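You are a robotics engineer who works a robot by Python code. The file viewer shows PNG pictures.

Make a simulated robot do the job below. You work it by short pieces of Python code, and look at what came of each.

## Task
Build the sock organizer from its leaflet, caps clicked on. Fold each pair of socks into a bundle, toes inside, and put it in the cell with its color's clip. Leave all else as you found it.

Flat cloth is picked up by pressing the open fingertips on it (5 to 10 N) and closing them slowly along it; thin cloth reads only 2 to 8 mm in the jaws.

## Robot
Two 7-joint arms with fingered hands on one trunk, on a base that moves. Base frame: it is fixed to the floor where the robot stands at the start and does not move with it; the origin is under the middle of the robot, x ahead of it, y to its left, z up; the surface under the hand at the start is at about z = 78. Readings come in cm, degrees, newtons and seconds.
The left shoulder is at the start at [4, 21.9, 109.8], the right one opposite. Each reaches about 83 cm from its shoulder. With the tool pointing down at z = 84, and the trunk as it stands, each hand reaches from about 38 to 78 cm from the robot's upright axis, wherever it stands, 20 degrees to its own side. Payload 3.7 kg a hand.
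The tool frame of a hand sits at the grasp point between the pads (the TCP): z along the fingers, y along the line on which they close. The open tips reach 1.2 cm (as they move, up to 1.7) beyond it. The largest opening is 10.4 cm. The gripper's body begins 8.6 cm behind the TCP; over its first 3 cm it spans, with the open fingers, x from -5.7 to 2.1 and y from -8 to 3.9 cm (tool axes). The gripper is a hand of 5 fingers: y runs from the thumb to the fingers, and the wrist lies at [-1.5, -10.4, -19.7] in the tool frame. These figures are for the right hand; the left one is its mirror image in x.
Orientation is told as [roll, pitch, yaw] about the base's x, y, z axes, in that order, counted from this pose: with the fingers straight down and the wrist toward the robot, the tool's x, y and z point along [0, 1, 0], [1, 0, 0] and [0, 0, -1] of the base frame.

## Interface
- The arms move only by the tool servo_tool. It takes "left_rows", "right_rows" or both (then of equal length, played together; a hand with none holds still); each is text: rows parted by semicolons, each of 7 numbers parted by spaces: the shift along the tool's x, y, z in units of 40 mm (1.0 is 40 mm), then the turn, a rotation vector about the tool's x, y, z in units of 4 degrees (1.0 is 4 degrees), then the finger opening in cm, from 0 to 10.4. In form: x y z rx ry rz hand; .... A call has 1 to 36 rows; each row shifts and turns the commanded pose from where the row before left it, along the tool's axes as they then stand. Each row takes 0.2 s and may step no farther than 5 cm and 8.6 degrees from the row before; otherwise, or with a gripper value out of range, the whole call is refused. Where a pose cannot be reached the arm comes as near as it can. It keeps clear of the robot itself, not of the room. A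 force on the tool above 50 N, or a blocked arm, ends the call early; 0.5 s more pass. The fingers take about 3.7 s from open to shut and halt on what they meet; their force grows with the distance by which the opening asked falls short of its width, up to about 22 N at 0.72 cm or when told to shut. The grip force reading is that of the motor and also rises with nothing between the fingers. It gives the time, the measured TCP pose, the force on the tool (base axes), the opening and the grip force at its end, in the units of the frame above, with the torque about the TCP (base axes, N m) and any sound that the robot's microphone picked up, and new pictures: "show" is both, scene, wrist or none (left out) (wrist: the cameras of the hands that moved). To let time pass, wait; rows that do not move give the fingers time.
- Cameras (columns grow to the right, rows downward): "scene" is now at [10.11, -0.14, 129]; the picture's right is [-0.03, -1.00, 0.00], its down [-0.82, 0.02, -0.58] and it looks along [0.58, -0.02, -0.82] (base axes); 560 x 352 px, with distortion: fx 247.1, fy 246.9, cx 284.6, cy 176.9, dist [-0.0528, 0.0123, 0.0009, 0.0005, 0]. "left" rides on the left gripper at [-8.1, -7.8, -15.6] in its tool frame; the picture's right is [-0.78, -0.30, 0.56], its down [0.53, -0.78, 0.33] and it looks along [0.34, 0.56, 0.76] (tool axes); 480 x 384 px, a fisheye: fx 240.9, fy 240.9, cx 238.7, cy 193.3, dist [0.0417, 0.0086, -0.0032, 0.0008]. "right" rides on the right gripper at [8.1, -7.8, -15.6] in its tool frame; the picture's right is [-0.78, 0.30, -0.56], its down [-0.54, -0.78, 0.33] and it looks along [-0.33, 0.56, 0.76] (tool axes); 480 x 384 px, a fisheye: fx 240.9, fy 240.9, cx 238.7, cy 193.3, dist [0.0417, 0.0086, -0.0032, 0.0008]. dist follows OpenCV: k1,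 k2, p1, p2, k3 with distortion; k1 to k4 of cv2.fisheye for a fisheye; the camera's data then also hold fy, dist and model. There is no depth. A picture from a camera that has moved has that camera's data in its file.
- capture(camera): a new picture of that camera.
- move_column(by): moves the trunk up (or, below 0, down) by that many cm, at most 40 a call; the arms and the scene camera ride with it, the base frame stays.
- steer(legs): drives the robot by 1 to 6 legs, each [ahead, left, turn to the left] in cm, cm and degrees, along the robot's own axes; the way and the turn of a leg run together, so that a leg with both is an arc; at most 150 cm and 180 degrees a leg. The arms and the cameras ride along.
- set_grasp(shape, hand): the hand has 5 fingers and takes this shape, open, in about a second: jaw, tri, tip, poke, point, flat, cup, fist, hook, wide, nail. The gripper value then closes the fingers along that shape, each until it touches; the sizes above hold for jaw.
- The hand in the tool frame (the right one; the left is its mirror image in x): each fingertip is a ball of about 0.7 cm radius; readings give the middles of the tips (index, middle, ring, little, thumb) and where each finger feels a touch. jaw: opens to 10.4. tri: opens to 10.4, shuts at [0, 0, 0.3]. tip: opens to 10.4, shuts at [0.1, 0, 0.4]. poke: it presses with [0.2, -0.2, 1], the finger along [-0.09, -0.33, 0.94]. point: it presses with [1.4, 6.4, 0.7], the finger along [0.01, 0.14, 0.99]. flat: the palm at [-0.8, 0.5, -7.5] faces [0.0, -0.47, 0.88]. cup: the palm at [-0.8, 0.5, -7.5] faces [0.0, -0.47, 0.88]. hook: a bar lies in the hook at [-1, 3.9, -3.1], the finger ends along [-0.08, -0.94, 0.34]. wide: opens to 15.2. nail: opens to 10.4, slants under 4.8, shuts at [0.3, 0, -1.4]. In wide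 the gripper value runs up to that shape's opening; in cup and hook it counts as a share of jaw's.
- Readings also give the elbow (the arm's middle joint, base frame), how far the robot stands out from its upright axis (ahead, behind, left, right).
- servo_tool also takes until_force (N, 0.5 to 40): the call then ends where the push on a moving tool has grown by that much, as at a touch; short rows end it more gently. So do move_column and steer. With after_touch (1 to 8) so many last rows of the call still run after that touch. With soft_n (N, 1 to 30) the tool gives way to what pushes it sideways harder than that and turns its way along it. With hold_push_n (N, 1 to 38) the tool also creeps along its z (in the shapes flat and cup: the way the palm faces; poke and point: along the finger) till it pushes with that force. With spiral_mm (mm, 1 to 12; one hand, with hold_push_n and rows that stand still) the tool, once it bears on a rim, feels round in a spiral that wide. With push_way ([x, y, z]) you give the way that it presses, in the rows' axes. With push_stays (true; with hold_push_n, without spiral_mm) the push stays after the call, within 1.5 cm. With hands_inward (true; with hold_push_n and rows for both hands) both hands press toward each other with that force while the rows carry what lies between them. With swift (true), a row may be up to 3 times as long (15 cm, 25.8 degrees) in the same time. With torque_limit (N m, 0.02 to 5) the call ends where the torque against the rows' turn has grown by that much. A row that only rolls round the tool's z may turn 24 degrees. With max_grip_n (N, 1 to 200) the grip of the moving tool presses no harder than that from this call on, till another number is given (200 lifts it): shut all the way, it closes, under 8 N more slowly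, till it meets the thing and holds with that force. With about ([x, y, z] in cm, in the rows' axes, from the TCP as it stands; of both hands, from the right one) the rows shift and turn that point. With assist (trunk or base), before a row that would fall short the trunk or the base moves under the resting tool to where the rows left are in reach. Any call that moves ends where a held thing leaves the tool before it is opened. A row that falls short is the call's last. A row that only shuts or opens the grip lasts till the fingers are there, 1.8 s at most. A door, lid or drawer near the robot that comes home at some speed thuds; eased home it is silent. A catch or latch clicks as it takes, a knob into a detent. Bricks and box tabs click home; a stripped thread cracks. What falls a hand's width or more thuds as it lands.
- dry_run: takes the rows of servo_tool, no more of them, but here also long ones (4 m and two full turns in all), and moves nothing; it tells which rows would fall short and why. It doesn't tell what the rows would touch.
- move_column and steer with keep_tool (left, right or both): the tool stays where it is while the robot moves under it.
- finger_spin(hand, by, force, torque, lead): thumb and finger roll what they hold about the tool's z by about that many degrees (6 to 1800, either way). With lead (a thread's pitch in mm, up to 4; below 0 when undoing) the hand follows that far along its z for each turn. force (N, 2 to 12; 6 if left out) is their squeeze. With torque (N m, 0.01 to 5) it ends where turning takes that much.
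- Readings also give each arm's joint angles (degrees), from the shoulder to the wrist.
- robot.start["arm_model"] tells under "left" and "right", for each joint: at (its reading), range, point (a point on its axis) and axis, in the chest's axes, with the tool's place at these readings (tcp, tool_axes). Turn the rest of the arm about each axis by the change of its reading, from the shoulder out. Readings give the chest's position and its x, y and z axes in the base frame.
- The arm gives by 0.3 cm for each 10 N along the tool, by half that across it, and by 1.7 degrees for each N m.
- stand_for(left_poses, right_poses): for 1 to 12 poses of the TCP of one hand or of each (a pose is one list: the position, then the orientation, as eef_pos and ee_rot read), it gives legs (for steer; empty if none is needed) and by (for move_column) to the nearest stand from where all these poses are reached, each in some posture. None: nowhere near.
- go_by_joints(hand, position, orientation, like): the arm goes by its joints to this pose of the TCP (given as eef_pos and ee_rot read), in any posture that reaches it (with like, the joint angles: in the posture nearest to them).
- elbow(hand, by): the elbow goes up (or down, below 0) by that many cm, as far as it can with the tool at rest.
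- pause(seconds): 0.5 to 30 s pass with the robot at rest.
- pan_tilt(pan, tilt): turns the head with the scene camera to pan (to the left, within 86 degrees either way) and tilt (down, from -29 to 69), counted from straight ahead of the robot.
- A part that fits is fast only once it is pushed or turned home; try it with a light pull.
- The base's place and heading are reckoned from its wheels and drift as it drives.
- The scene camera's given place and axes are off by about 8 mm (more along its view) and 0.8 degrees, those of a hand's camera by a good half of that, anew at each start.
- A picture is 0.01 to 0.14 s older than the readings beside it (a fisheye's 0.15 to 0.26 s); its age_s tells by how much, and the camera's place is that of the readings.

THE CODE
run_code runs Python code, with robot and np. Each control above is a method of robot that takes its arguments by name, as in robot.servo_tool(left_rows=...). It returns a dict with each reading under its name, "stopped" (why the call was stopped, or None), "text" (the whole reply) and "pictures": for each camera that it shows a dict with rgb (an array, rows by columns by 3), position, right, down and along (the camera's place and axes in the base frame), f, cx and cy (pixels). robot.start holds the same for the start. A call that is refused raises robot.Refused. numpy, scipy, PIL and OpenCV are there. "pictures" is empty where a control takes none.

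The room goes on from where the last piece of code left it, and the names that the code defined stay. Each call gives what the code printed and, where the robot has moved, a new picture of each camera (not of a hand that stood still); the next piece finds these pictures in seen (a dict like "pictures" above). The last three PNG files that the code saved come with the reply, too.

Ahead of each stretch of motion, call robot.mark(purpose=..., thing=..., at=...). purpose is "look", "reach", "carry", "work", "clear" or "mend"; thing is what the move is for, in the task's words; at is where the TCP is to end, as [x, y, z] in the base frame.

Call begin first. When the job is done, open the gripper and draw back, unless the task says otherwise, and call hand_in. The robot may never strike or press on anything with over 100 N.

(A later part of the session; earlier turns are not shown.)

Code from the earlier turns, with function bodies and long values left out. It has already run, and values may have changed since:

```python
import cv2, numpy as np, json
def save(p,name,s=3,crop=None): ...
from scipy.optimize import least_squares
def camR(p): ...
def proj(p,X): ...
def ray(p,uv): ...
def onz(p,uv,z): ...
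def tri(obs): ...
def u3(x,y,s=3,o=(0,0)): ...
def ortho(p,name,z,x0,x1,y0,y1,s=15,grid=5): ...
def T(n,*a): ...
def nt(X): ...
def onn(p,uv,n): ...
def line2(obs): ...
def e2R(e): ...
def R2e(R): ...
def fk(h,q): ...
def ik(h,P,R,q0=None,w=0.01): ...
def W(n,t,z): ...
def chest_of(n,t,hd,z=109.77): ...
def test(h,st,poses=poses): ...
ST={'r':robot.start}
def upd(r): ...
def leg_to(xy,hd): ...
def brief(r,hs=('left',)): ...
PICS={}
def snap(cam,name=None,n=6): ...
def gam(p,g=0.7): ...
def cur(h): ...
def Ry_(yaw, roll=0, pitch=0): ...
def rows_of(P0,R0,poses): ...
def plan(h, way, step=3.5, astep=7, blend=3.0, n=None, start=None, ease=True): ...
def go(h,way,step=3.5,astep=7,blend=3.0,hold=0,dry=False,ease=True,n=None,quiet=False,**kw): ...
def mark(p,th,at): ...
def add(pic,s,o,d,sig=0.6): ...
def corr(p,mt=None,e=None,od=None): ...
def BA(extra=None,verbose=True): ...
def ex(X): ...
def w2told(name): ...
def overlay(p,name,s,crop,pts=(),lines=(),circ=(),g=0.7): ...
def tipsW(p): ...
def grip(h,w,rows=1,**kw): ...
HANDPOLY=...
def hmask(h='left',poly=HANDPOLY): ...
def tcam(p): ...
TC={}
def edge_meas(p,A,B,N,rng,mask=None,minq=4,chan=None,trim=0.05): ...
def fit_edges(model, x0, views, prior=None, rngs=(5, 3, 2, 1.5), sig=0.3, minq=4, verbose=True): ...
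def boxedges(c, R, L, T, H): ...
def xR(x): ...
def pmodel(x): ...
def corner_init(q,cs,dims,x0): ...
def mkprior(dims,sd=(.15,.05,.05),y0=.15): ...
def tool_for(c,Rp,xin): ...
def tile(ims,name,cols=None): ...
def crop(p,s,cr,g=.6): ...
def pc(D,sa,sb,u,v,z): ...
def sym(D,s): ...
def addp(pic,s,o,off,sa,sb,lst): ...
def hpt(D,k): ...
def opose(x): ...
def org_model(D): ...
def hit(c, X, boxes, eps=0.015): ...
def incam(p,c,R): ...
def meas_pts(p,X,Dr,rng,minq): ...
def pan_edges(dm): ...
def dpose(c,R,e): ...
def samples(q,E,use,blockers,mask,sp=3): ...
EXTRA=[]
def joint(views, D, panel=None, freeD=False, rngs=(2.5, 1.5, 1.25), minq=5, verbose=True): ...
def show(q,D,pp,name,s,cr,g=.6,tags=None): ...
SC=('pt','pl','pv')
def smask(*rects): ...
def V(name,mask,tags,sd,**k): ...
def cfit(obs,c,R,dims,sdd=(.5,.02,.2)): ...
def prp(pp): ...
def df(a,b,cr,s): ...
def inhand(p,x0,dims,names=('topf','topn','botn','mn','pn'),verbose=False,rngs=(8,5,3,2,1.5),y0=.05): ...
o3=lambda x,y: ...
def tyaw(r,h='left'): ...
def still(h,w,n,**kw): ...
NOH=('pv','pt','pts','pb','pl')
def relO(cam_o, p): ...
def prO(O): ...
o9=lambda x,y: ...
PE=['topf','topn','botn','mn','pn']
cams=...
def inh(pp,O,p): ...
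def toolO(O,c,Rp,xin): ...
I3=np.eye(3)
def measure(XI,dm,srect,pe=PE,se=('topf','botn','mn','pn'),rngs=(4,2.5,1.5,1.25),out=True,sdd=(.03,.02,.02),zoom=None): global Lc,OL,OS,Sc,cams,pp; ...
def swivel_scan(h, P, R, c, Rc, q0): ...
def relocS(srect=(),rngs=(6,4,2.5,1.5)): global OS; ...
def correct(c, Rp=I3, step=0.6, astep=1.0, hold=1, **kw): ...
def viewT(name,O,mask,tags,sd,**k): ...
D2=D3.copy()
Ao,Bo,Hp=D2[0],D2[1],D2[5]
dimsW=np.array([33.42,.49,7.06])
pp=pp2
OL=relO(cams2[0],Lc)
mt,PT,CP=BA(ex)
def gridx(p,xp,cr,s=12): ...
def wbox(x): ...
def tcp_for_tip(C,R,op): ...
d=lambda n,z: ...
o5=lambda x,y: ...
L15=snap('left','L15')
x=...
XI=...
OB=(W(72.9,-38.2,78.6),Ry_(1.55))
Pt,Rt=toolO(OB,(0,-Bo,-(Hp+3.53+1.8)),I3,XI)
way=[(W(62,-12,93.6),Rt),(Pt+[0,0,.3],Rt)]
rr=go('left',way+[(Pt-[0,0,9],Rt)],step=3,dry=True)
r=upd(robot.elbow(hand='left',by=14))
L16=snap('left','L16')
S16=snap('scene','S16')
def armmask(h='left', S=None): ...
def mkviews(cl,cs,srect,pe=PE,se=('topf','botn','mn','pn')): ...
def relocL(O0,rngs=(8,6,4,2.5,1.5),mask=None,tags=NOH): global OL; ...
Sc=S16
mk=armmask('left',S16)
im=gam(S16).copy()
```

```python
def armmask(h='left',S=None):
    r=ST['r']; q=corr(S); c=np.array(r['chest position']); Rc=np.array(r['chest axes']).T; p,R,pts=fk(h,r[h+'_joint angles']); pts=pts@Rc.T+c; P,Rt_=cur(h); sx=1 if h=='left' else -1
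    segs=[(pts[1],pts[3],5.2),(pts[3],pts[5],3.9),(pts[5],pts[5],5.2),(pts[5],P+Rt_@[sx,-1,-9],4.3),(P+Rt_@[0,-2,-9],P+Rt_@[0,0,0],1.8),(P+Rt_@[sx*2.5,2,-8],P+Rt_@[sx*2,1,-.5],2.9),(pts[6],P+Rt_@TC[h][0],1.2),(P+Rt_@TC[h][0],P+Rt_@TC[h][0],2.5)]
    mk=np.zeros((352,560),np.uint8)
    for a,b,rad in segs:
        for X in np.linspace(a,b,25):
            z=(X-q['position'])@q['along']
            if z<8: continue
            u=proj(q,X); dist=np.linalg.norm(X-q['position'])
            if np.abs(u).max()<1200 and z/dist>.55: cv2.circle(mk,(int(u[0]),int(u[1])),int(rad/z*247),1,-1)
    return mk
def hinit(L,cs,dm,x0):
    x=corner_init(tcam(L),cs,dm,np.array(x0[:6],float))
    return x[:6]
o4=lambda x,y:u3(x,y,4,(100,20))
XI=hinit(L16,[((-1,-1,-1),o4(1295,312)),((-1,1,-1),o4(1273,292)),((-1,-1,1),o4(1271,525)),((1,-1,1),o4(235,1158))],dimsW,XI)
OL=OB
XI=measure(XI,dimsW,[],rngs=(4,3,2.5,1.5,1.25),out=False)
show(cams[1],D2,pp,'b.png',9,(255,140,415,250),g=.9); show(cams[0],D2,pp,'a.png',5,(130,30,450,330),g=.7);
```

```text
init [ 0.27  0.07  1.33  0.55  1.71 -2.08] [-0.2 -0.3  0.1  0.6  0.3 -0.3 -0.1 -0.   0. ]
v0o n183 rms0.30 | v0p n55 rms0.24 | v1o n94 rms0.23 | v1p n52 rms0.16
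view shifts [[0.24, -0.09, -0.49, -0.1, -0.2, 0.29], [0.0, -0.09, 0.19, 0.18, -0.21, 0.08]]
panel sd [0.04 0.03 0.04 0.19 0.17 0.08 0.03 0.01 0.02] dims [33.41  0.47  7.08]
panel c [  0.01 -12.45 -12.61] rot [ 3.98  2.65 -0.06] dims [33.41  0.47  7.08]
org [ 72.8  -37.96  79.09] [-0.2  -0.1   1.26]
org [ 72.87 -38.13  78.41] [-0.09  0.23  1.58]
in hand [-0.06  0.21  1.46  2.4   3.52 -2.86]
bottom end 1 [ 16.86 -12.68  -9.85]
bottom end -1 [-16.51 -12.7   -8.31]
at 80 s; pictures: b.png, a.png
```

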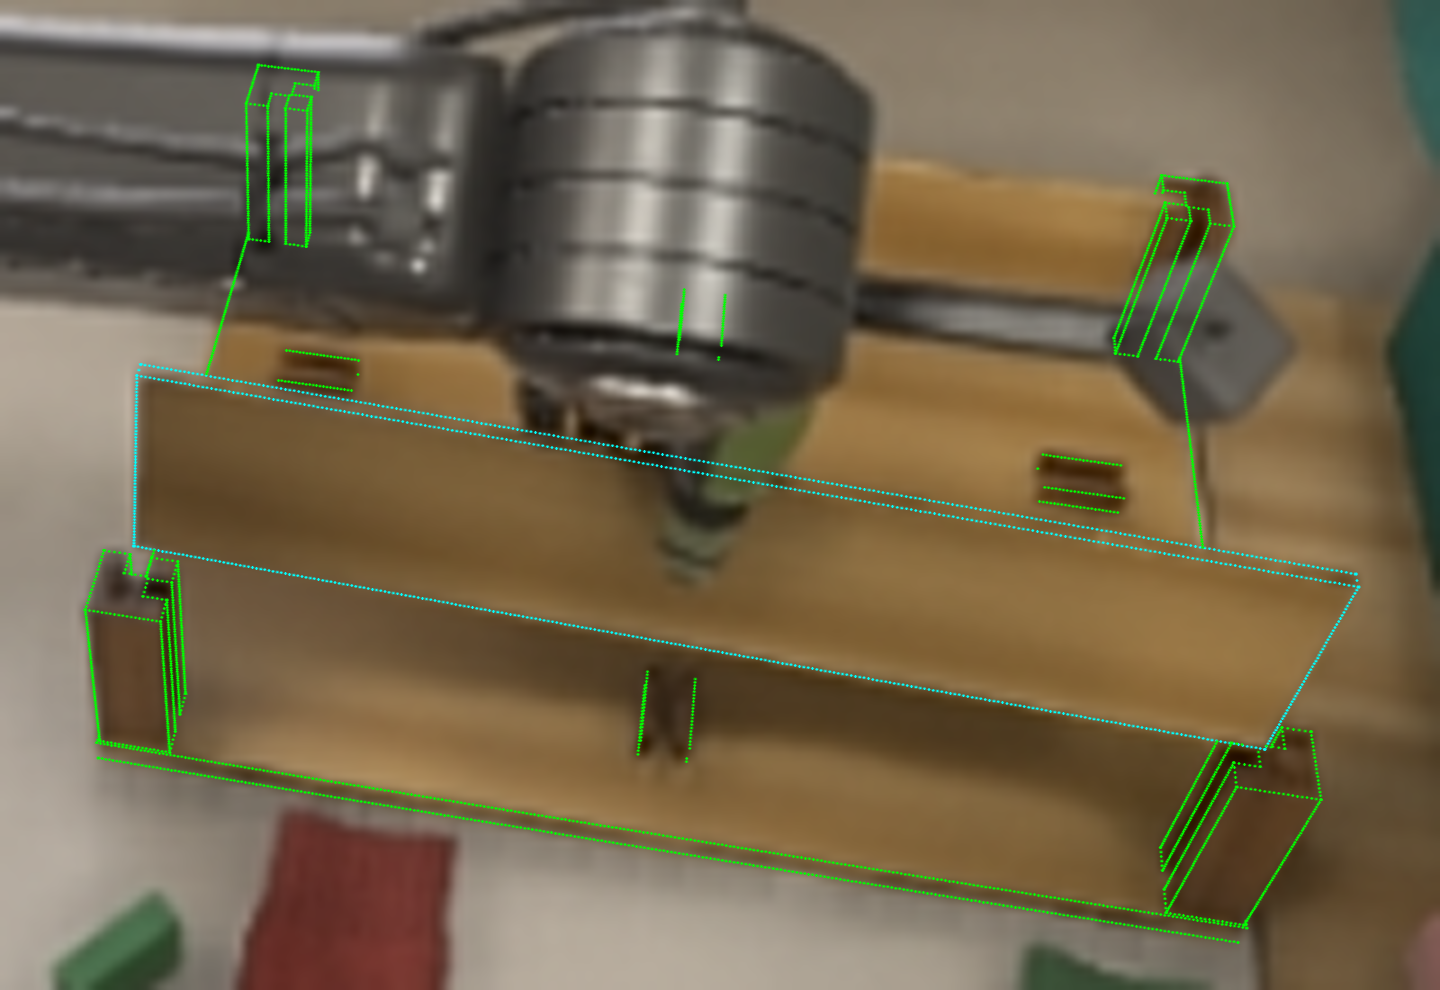

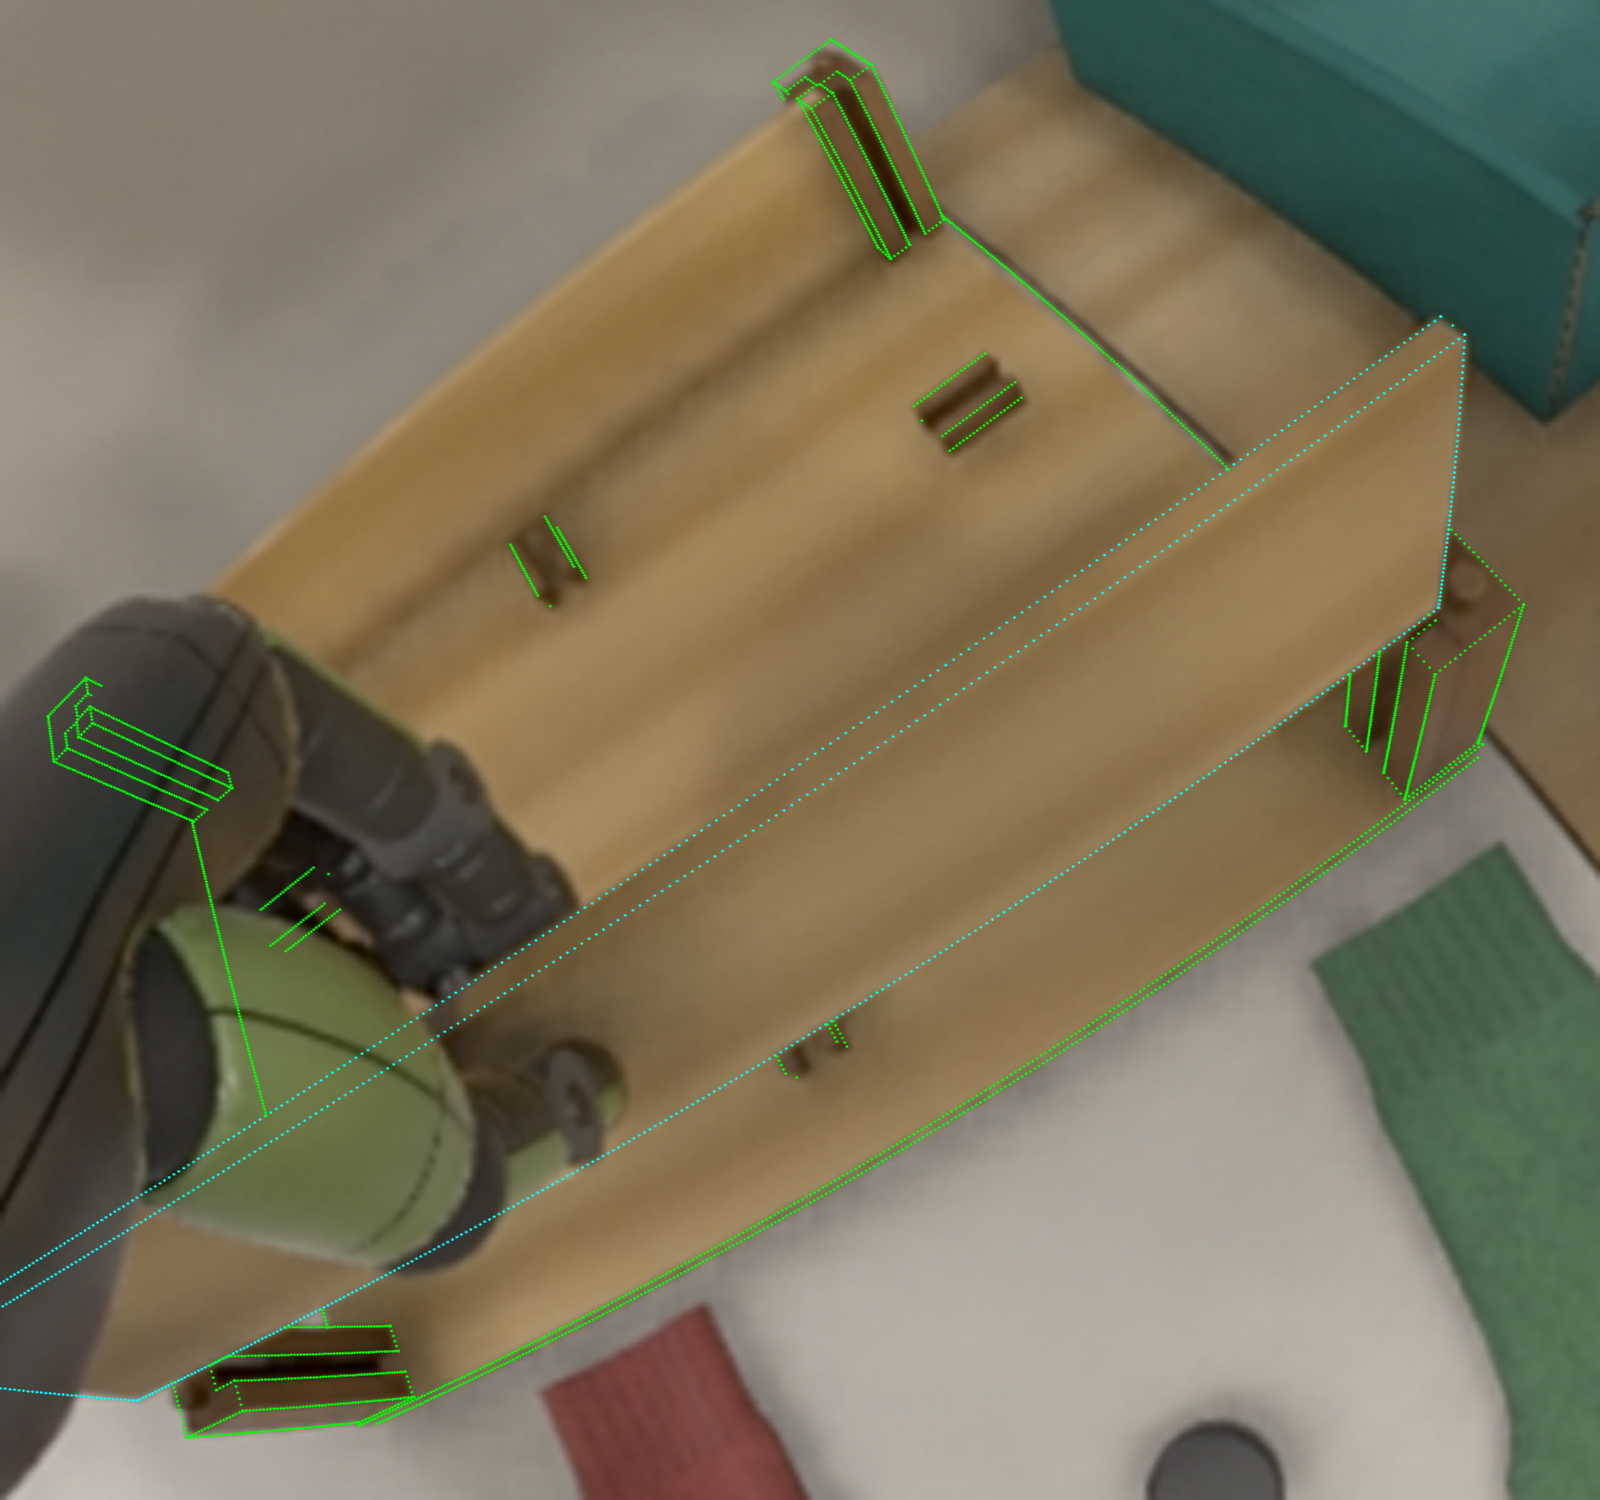

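```python
r=correct((0,-Bo,-11.2),step=.6,astep=1.5,hold=2)
XI=measure(XI,dimsW,[],rngs=(3,2.5,2,1.5,1.25),out=False)
def zoom_at(q,X,s=12,hw=30,g=.6):
    u=proj(q,np.array(X,float)); Hh,Ww=q['rgb'].shape[:2]; x0=int(np.clip(u[0]-hw,0,Ww-2*hw)); y0=int(np.clip(u[1]-hw,0,Hh-2*hw)); return show(q,D2,pp,None,s,(x0,y0,x0+2*hw,y0+2*hw),g=g)
tile([zoom_at(cams[0],(Ao,-Bo,-6),10),zoom_at(cams[0],(-Ao,-Bo,-6),10),zoom_at(cams[0],(-Ao,Bo,-4),10),zoom_at(cams[1],(Ao,-Bo,-7),15,20,.9),zoom_at(cams[1],(-Ao,-Bo,-7),15,20,.9)],'a.png',3)
```

```text
t 81.5 stopped None base [16.84, -33.47, -17.6] chest z 120.48
left pos [66.81, -24.39, 91.64] nt [ 60.08 -38.06  91.64] rot [-3.9, -2.2, 10.8] F [-0.1, -0.2, -0.1] M [0.05, 0.05, 0.03] w 0.68 gf 9.6 q [50.4, 54.8, -65.1, 127.6, 27.7, -94.8, 92.3] elb [50.21, 5.19, 108.61]
  | left_mean force: [-0.07, -0.19, -0.38]
  | left_touch: [[-0.58, 0.42, 0.25], [0.99, 0.3, 0.32], -, [4.11, 0.17, -1.16], [-0.04, -0.16, 0.15]]
  | right_mean force: [0.04, -0.11, 0.04]
  | left joints allow a turn about the tool's z of: [250.0, -80.0]
v0o n206 rms0.26 | v0p n66 rms0.19 | v1o n100 rms0.23 | v1p n44 rms0.17
view shifts [[-0.01, 0.08, 0.12, -0.03, 0.3, -0.15], [0.0, 0.01, 0.02, 0.02, 0.06, -0.03]]
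panel sd [0.05 0.03 0.04 0.18 0.2  0.09 0.03 0.01 0.02] dims [33.41  0.56  7.06]
panel c [  0.   -12.46 -11.14] rot [ 0.12 -0.07 -0.03] dims [33.41  0.56  7.06]
org [ 72.88 -37.96  78.97] [ 0.09 -0.13  1.4 ]
org [ 72.88 -38.12  78.39] [-0.03  0.25  1.61]
in hand [-0.1   0.26  1.57  2.09  3.98 -3.01]
bottom end 1 [ 16.71 -12.48  -7.59]
bottom end -1 [-16.71 -12.46  -7.63]
at 81 s; pictures: scene, left, a.png
```

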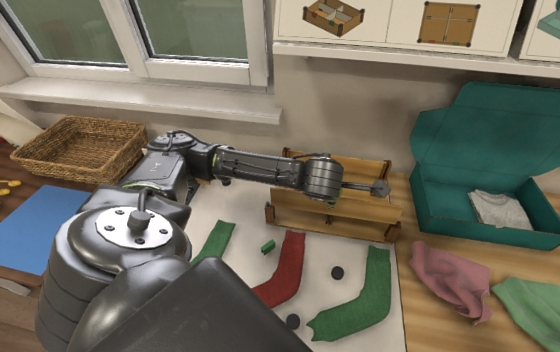

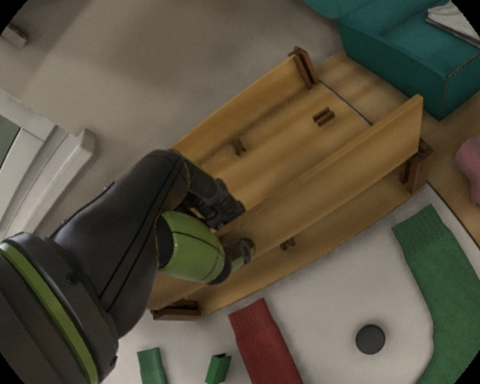

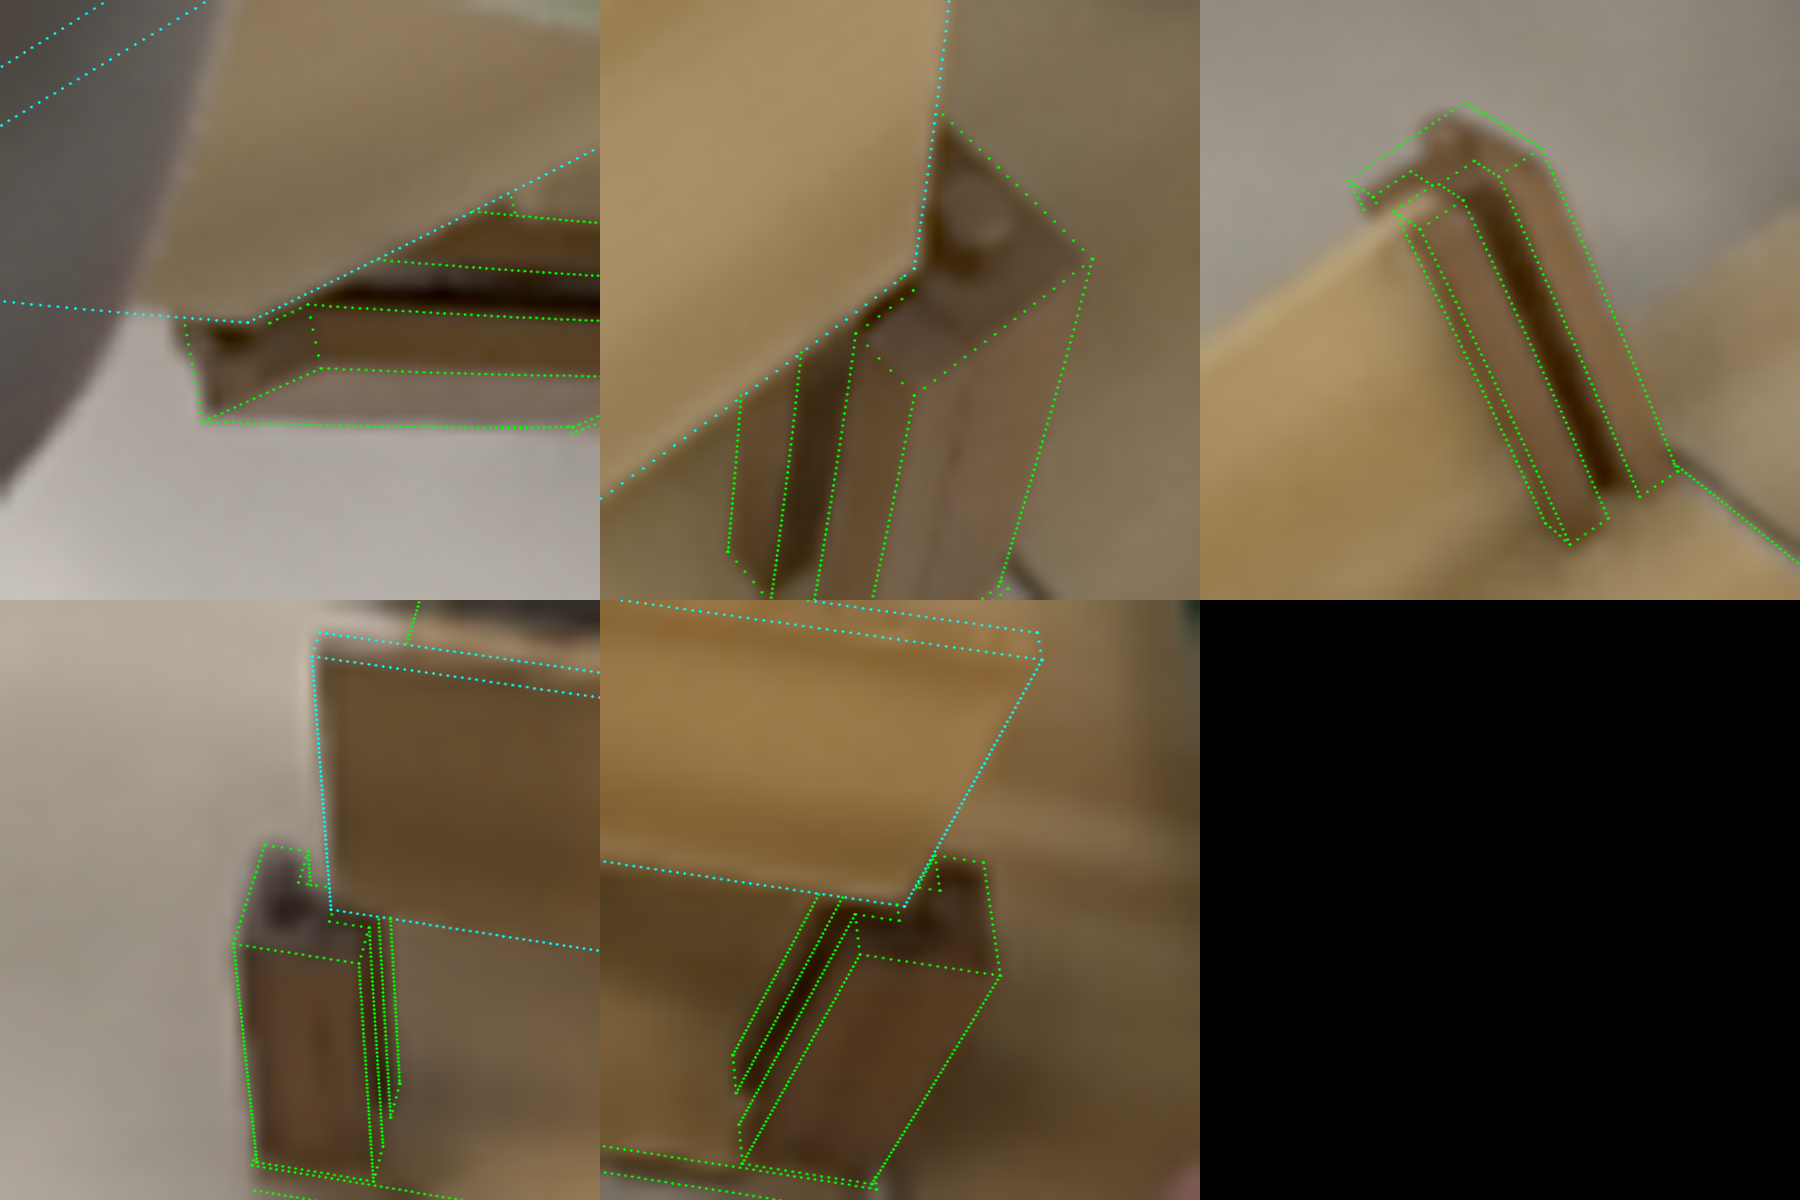

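```python
r=correct((0,-Bo+.02,-10.95),hold=1)
XI=measure(XI,dimsW,[],rngs=(2,1.5,1.25),out=False)
ends=[pp[0]+pp[1]@(np.array([s_,-1,1])*pp[2]/2) for s_ in(1,-1)]; print('near face',[e[1]+Bo for e in ends])
if all(abs(e[1]+Bo+.245)<.08 for e in ends) and abs(pp[0][0])<.08:
    mark('work','second long wall',cur('left')[0]-[0,0,7.4])
    r=upd(robot.move_column(by=-1.5,until_force=2.5)); brief(r)
    XI=measure(XI,dimsW,[],rngs=(2.5,1.5,1.25),out=False)
tile([zoom_at(cams[0],(Ao,-Bo,-6),12),zoom_at(cams[0],(-Ao,-Bo,-6),12)],'a.png',2)
```

```text
t 82.5 stopped None base [16.84, -33.47, -17.6] chest z 120.48
left pos [66.9, -24.29, 91.44] nt [ 60.19 -37.98  91.44] rot [-3.9, -2.2, 10.8] F [-0.3, -0.3, -0.8] M [0.05, -0.02, 0.05] w 0.68 gf 10.5 q [50.2, 54.8, -65.2, 127.3, 27.5, -94.4, 92.2] elb [50.22, 5.3, 108.48]
  | left_touch: [[-0.57, 0.44, 0.28], [0.99, 0.34, 0.26], -, [4.29, 0.15, -1.21], [-0.03, -0.28, 0.16]]
  | left joints allow a turn about the tool's z of: [250.0, -80.0]
v0o n213 rms0.24 | v0p n70 rms0.24 | v1o n105 rms0.23 | v1p n44 rms0.21
view shifts [[0.06, 0.02, 0.05, -0.0, 0.02, -0.03], [0.0, 0.02, 0.04, -0.04, -0.04, 0.03]]
panel sd [0.05 0.03 0.04 0.18 0.2  0.09 0.03 0.01 0.02] dims [33.42  0.56  7.06]
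panel c [  0.01 -12.39 -11.04] rot [ 0.12 -0.12  0.04] dims [33.42  0.56  7.06]
org [ 72.89 -37.9   78.92] [ 0.12 -0.13  1.43]
org [ 72.9  -38.12  78.35] [-0.07  0.21  1.58]
in hand [-0.13  0.24  1.53  2.08  3.95 -2.96]
bottom end 1 [ 16.72 -12.39  -7.47]
bottom end -1 [-16.7  -12.41  -7.54]
near face [np.float64(-0.29362929802297977), np.float64(-0.3168834638211919)]
t 84.2 stopped None base [16.84, -33.47, -17.6] chest z 118.94
left pos [66.87, -24.2, 89.96] nt [ 60.18 -37.89  89.96] rot [-3.9, -2.2, 10.8] F [-0.1, -0.3, -0.6] M [0.07, 0.0, 0.04] w 0.58 gf 10.1 q [50.3, 55.1, -65.2, 127.5, 27.6, -94.3, 92.3] elb [50.12, 5.31, 107.09]
  | left_touch: [[-0.65, 0.34, 0.34], [1.15, 0.33, 0.28], -, -, [-0.02, -0.3, 0.19]]
v0o n222 rms0.20 | v0p n58 rms0.20 | v1o n105 rms0.25 | v1p n45 rms0.24
view shifts [[-0.05, 0.01, -0.02, 0.06, 0.08, -0.01], [0.01, -0.06, -0.09, 0.2, 0.11, -0.01]]
panel sd [0.05 0.04 0.07 0.18 0.26 0.12 0.03 0.01 0.02] dims [33.42  0.56  7.06]
panel c [  0.12 -12.38  -9.42] rot [-0.65  0.57 -0.04] dims [33.42  0.56  7.06]
org [ 72.91 -37.96  78.95] [ 0.2  -0.07  1.44]
org [ 72.85 -38.11  78.44] [0.05 0.41 1.59]
in hand [-0.18  0.29  1.64  1.4   4.74 -3.01]
bottom end 1 [ 16.86 -12.35  -6.05]
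bottom end -1 [-16.56 -12.32  -5.72]
at 84 s; pictures: scene, right, left, a.png
```

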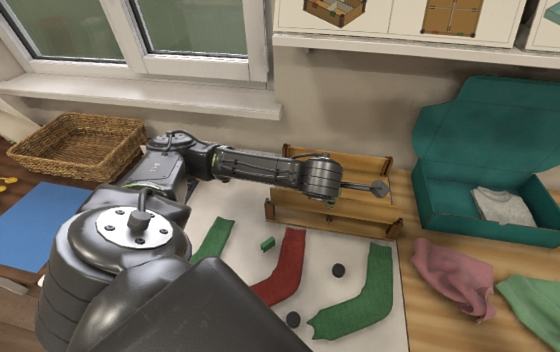

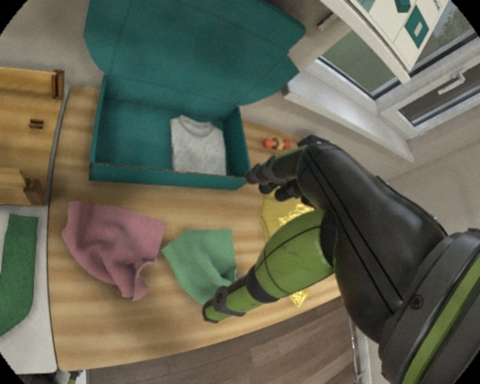

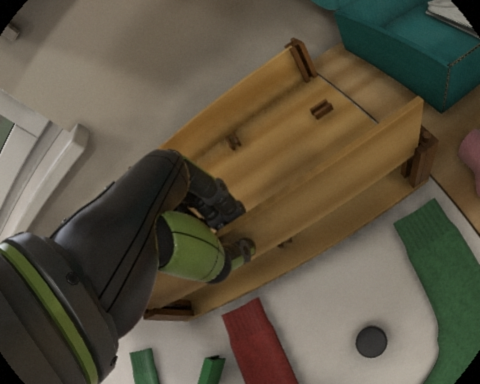

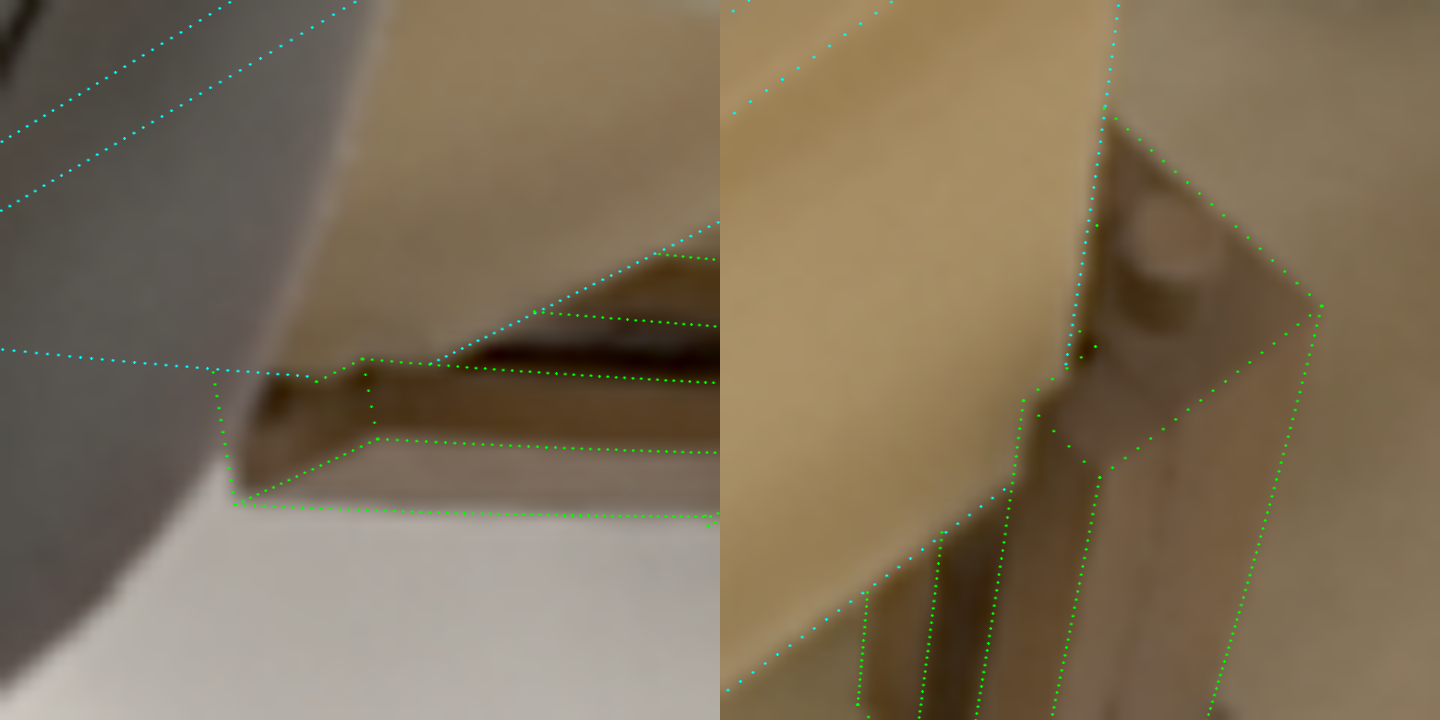

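```python
r=upd(robot.move_column(by=-6.3,until_force=5)); brief(r)
Lx=snap('left'); Sx=snap('scene'); tile([crop(Lx,3,(120,20,480,384)),crop(Sx,6,(250,120,430,250),.9)],'a.png')
print('tcp height over plate',(OL[1].T@(OL[0]-cur('left')[0]))[2],'expected',3.53+XI[2])
```

```text
t 88.8 stopped the force on the tool changed by as much as was asked; the commanded pose is now the measured one base [16.84, -33.47, -17.6] chest z 113.02
left pos [66.9, -24.31, 84.03] nt [ 60.19 -38.    84.03] rot [-3.9, -2.3, 10.8] F [-0.5, 0.7, 1.7] M [0.0, -0.06, 0.03] w 0.58 gf 10.4 q [50.5, 54.9, -65.4, 127.2, 27.7, -94.3, 92.3] elb [50.19, 5.31, 101.09]
  | left_touch: [[-0.55, 0.38, 0.27], [1.07, 0.32, 0.35], -, -, [-0.01, -0.2, 0.16]]
  | stopped: the force on the tool changed by as much as was asked; the commanded pose is now the measured one
tcp height over plate 5.098989010082167 expected 5.169236405379504
at 89 s; pictures: scene, right, left
```

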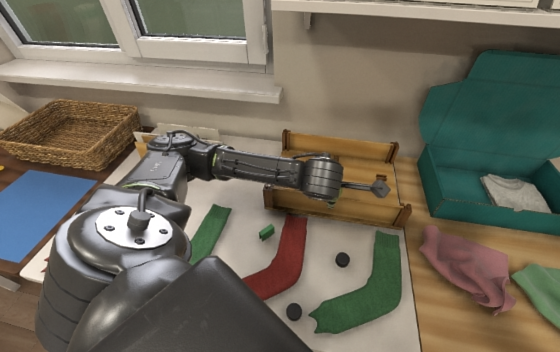

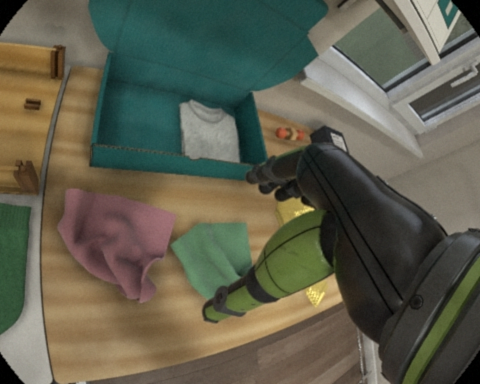

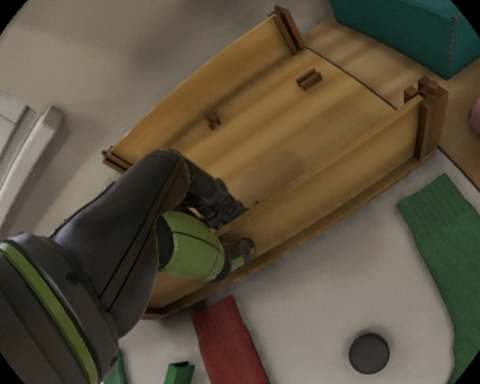

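```python
EXTRA.append(np.array([[-16.7,-Bo-.25,-7.06],[16.7,-Bo+.25,0]]))
P,R=cur('left'); mark('clear','second long wall',P+[0,0,6])
r=grip('left',2.2,1)
tg=W(69.4,15.1,88.3); Rh=Ry_(2.3,0,-8)
way=[(P+[0,0,7],R),(W(66,-10,92.5),Ry_(1,0,-5)),(tg+[0,0,3],Rh),(tg,Rh)]
go('left',way+[(tg-[0,0,5.5],Rh)],dry=True)
mark('reach','short wall',tg)
r=go('left',way,hold=2)
L17=snap('left','L17'); S17=snap('scene','S17'); save(gam(L17),'a.png',4,(100,20,480,384))
```

```text
t 90.1 stopped None base [16.84, -33.47, -17.6] chest z 113.01
left pos [66.87, -24.3, 84.01] nt [ 60.16 -37.99  84.01] rot [-3.9, -2.2, 10.8] F [-0.1, 0.3, 0.2] M [-0.03, -0.01, -0.01] w 2.34 gf 0.1 q [50.5, 54.9, -65.4, 127.3, 27.7, -94.3, 92.3] elb [50.19, 5.31, 101.09]
  | left_mean force: [0.05, 0.25, 0.47]
  | right_mean force: [-0.11, -0.06, 0.11]
  | left joints allow a turn about the tool's z of: [250.0, -80.0]
  tips [[-0.62, 1.77, 0.33], [1.08, 1.8, 0.41], [2.67, 1.83, 0.01], [4.19, 2.03, -1.27], [0.01, -1.99, 0.32]]
22 every row is in reach
left fingertips at the last pose, as now bent (base frame): [[66.6, 29.4, 82.7], [66.1, 31.1, 82.7], [65.7, 32.6, 83.1], [65.3, 34.1, 84.4], [62.9, 29.1, 82.2]]
t 95.6 stopped None base [16.84, -33.47, -17.6] chest z 112.86
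left pos [64.65, 29.63, 88.29] nt [69.48 15.18 88.29] rot [0.1, -8.2, 14.7] F [0.0, -0.3, 0.0] M [0.05, -0.01, 0.03] w 2.09 gf 0.0 q [60.7, 115.5, -91.1, 83.9, 113.1, -19.2, -8.5] elb [26.69, 17.51, 118.69]
  | left_mean force: [-0.15, -0.35, 0.01]
  | right_mean force: [-0.01, -0.08, 0.05]
  | left joints allow a turn about the tool's z of: [70.0, 0.0]
at 96 s; pictures: scene, left, a.png
```

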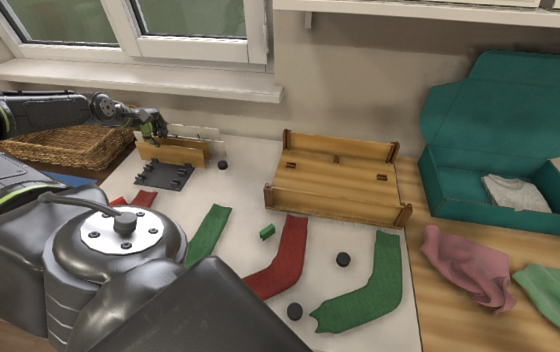

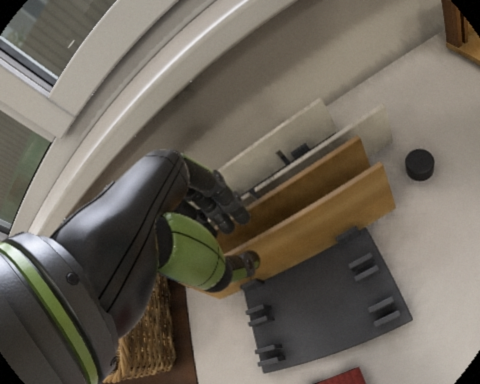

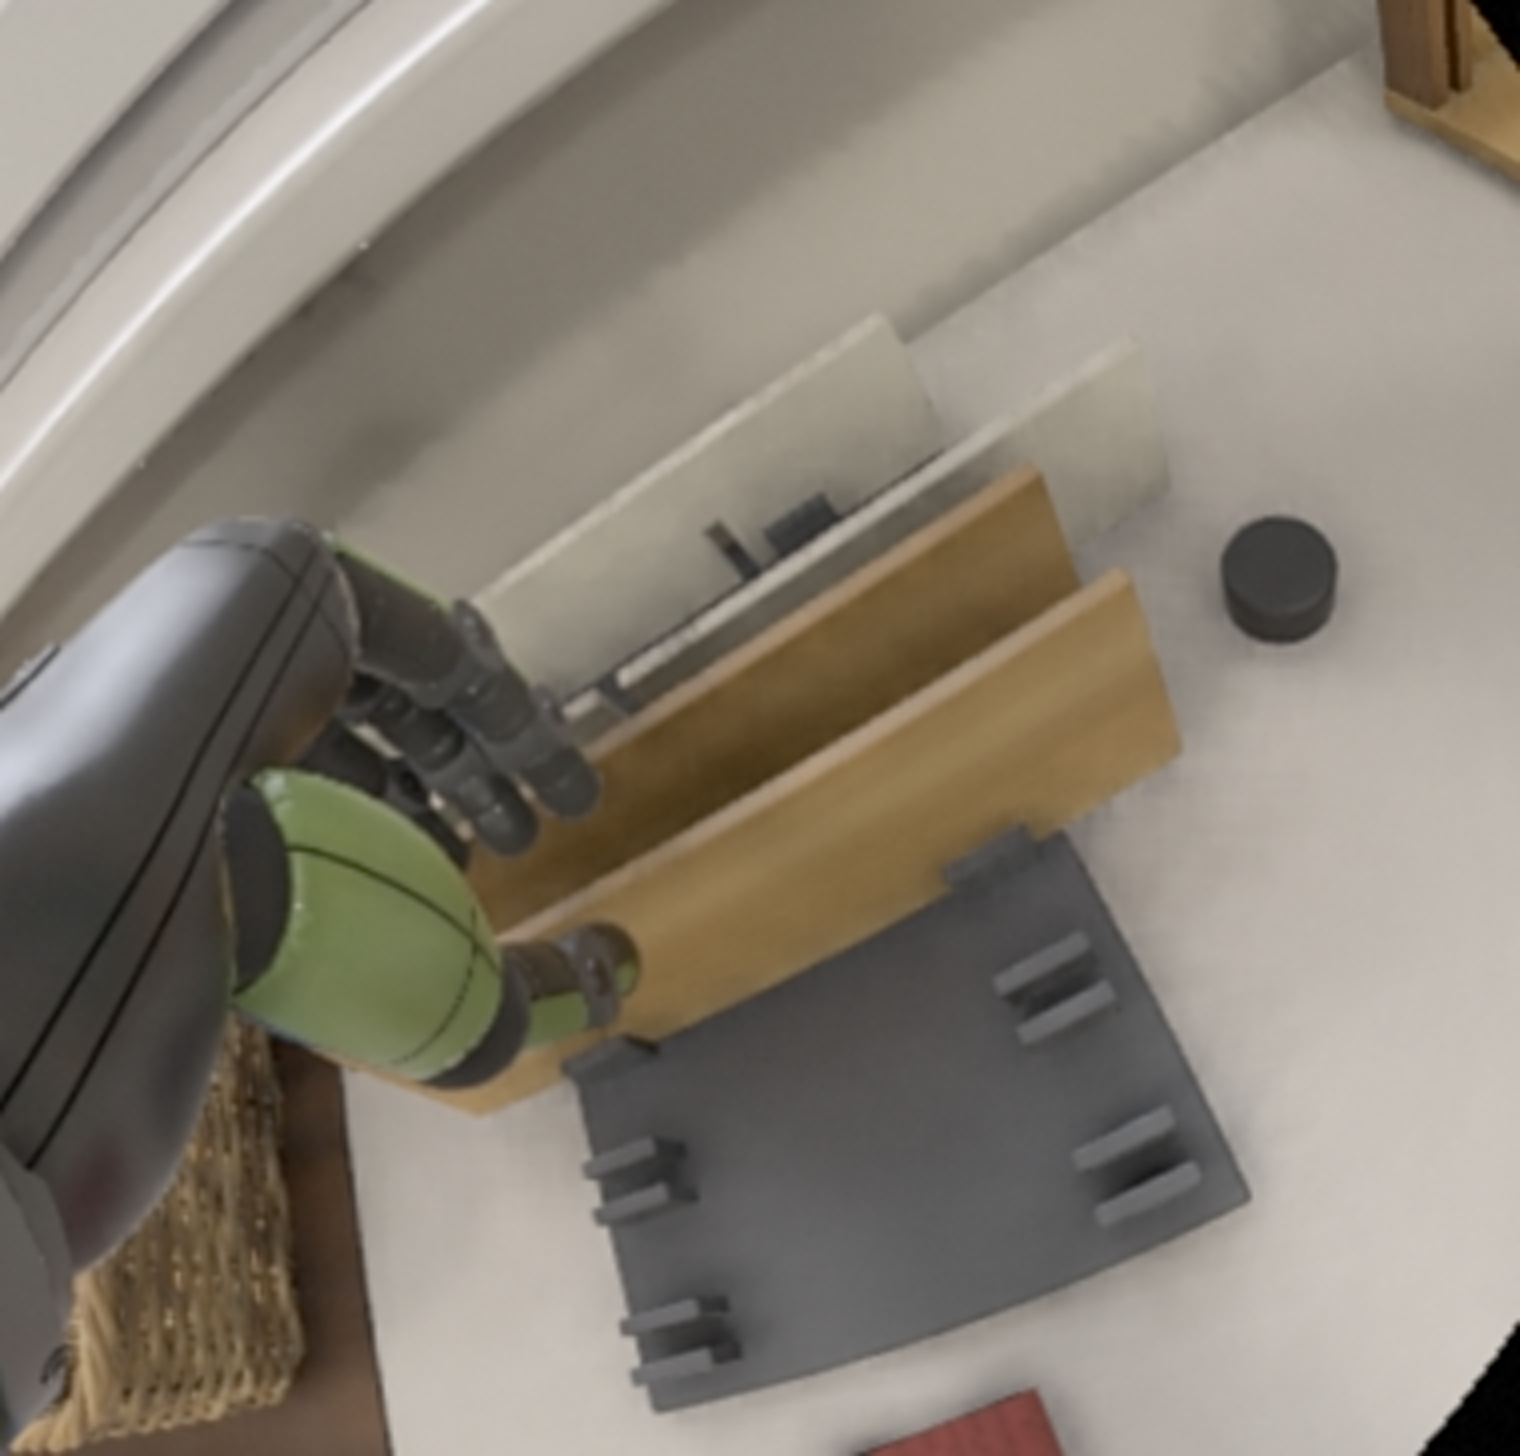

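```python
def pnp(name,s,o,d,sd=(.6,.6,.6,.7,.7,1.2)):
    p=PICS[name]
    def f(e):
        q=corr(p,e=e); return np.r_[np.concatenate([(proj(q,PT[k])-u3(*uv,s,o))/.5 for k,uv in d.items()]),e/np.array(sd)]
    s_=least_squares(f,np.zeros(6),loss='soft_l1'); CP[name]=corr(p,e=s_.x); print('pnp',s_.x,np.round(s_.fun[:-6]*.5,1)); return w2told(name)
f=pnp('L17',4,(100,20),dict(w4tR=(1036,468),d1tR=(1136,340),d2tR=(880,315),cap4=(1279,579),rkR=(1251,1196),rkL=(655,1413),d1n=(607,690),d2n=(713,527),r1R=(1034,1388)))
M17=hmask('left',HANDPOLY+[0,8])|hmask()
x3=fit_edges(wbox,[69.9,15.1,81.4,0,5,2,23.6,.5,7.0],[(CP['L17'],['topn','topf','mn','botn','pn'],M17)],lambda x:np.r_[(x[6:]-[23.6,.5,7.0])/[.3,.02,.03],x[3]/.2,(x[2]-81.42)/.08],rngs=(4,2,1.5)); print(x3)
E3=wbox(x3)
for k in ['topn','topf','botn']: print(k,nt(f((E3[k][0]+E3[k][1])/2)))
for k in ['w4tR','w4tL','d1tR','d1tL','d2tR','d2tL']: print(k,nt(f(PT[k])))
print(nt(f(E3['topn'][0])),nt(f(E3['topn'][1])))
overlay(CP['L17'],'b.png',6,(170,90,420,330),lines=[E3[k] for k in ['topn','topf','mn','botn','pn']]);
```

```text
pnp [-0.39  0.57 -0.13 -0.91  0.07  0.24] [-0.1 -0.3 -0.5  0.2  0.3 -0.5 -0.1  0.2 -0.3 -0.   0.4 -0.1  0.1  0.1  0.2 -0.   0.   0.8]
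topn:16/0.02/0.13 topf:16/-0.03/0.08 mn:15/0.03/0.13 botn:27/0.04/0.34 pn:5/0.03/0.87
sd [0.04 0.04 0.08 0.17 0.25 0.12 0.09 0.01 0.03]
[69.86 14.96 81.42 -0.08  8.89  1.86 23.49  0.52  7.  ]
topn [70.51 14.56 85.21]
topf [71.03 14.57 85.14]
botn [69.46 14.63 78.29]
w4tR [74.64  2.96 85.13]
w4tL [73.96 26.3  85.47]
d1tR [77.26 -1.45 84.03]
d1tL [76.2  31.78 84.55]
d2tR [83.57  3.18 84.16]
d2tL [83.02 26.78 84.5 ]
[70.85  2.82 85.05] [70.18 26.3  85.38]
at 96 s; pictures: b.png
```

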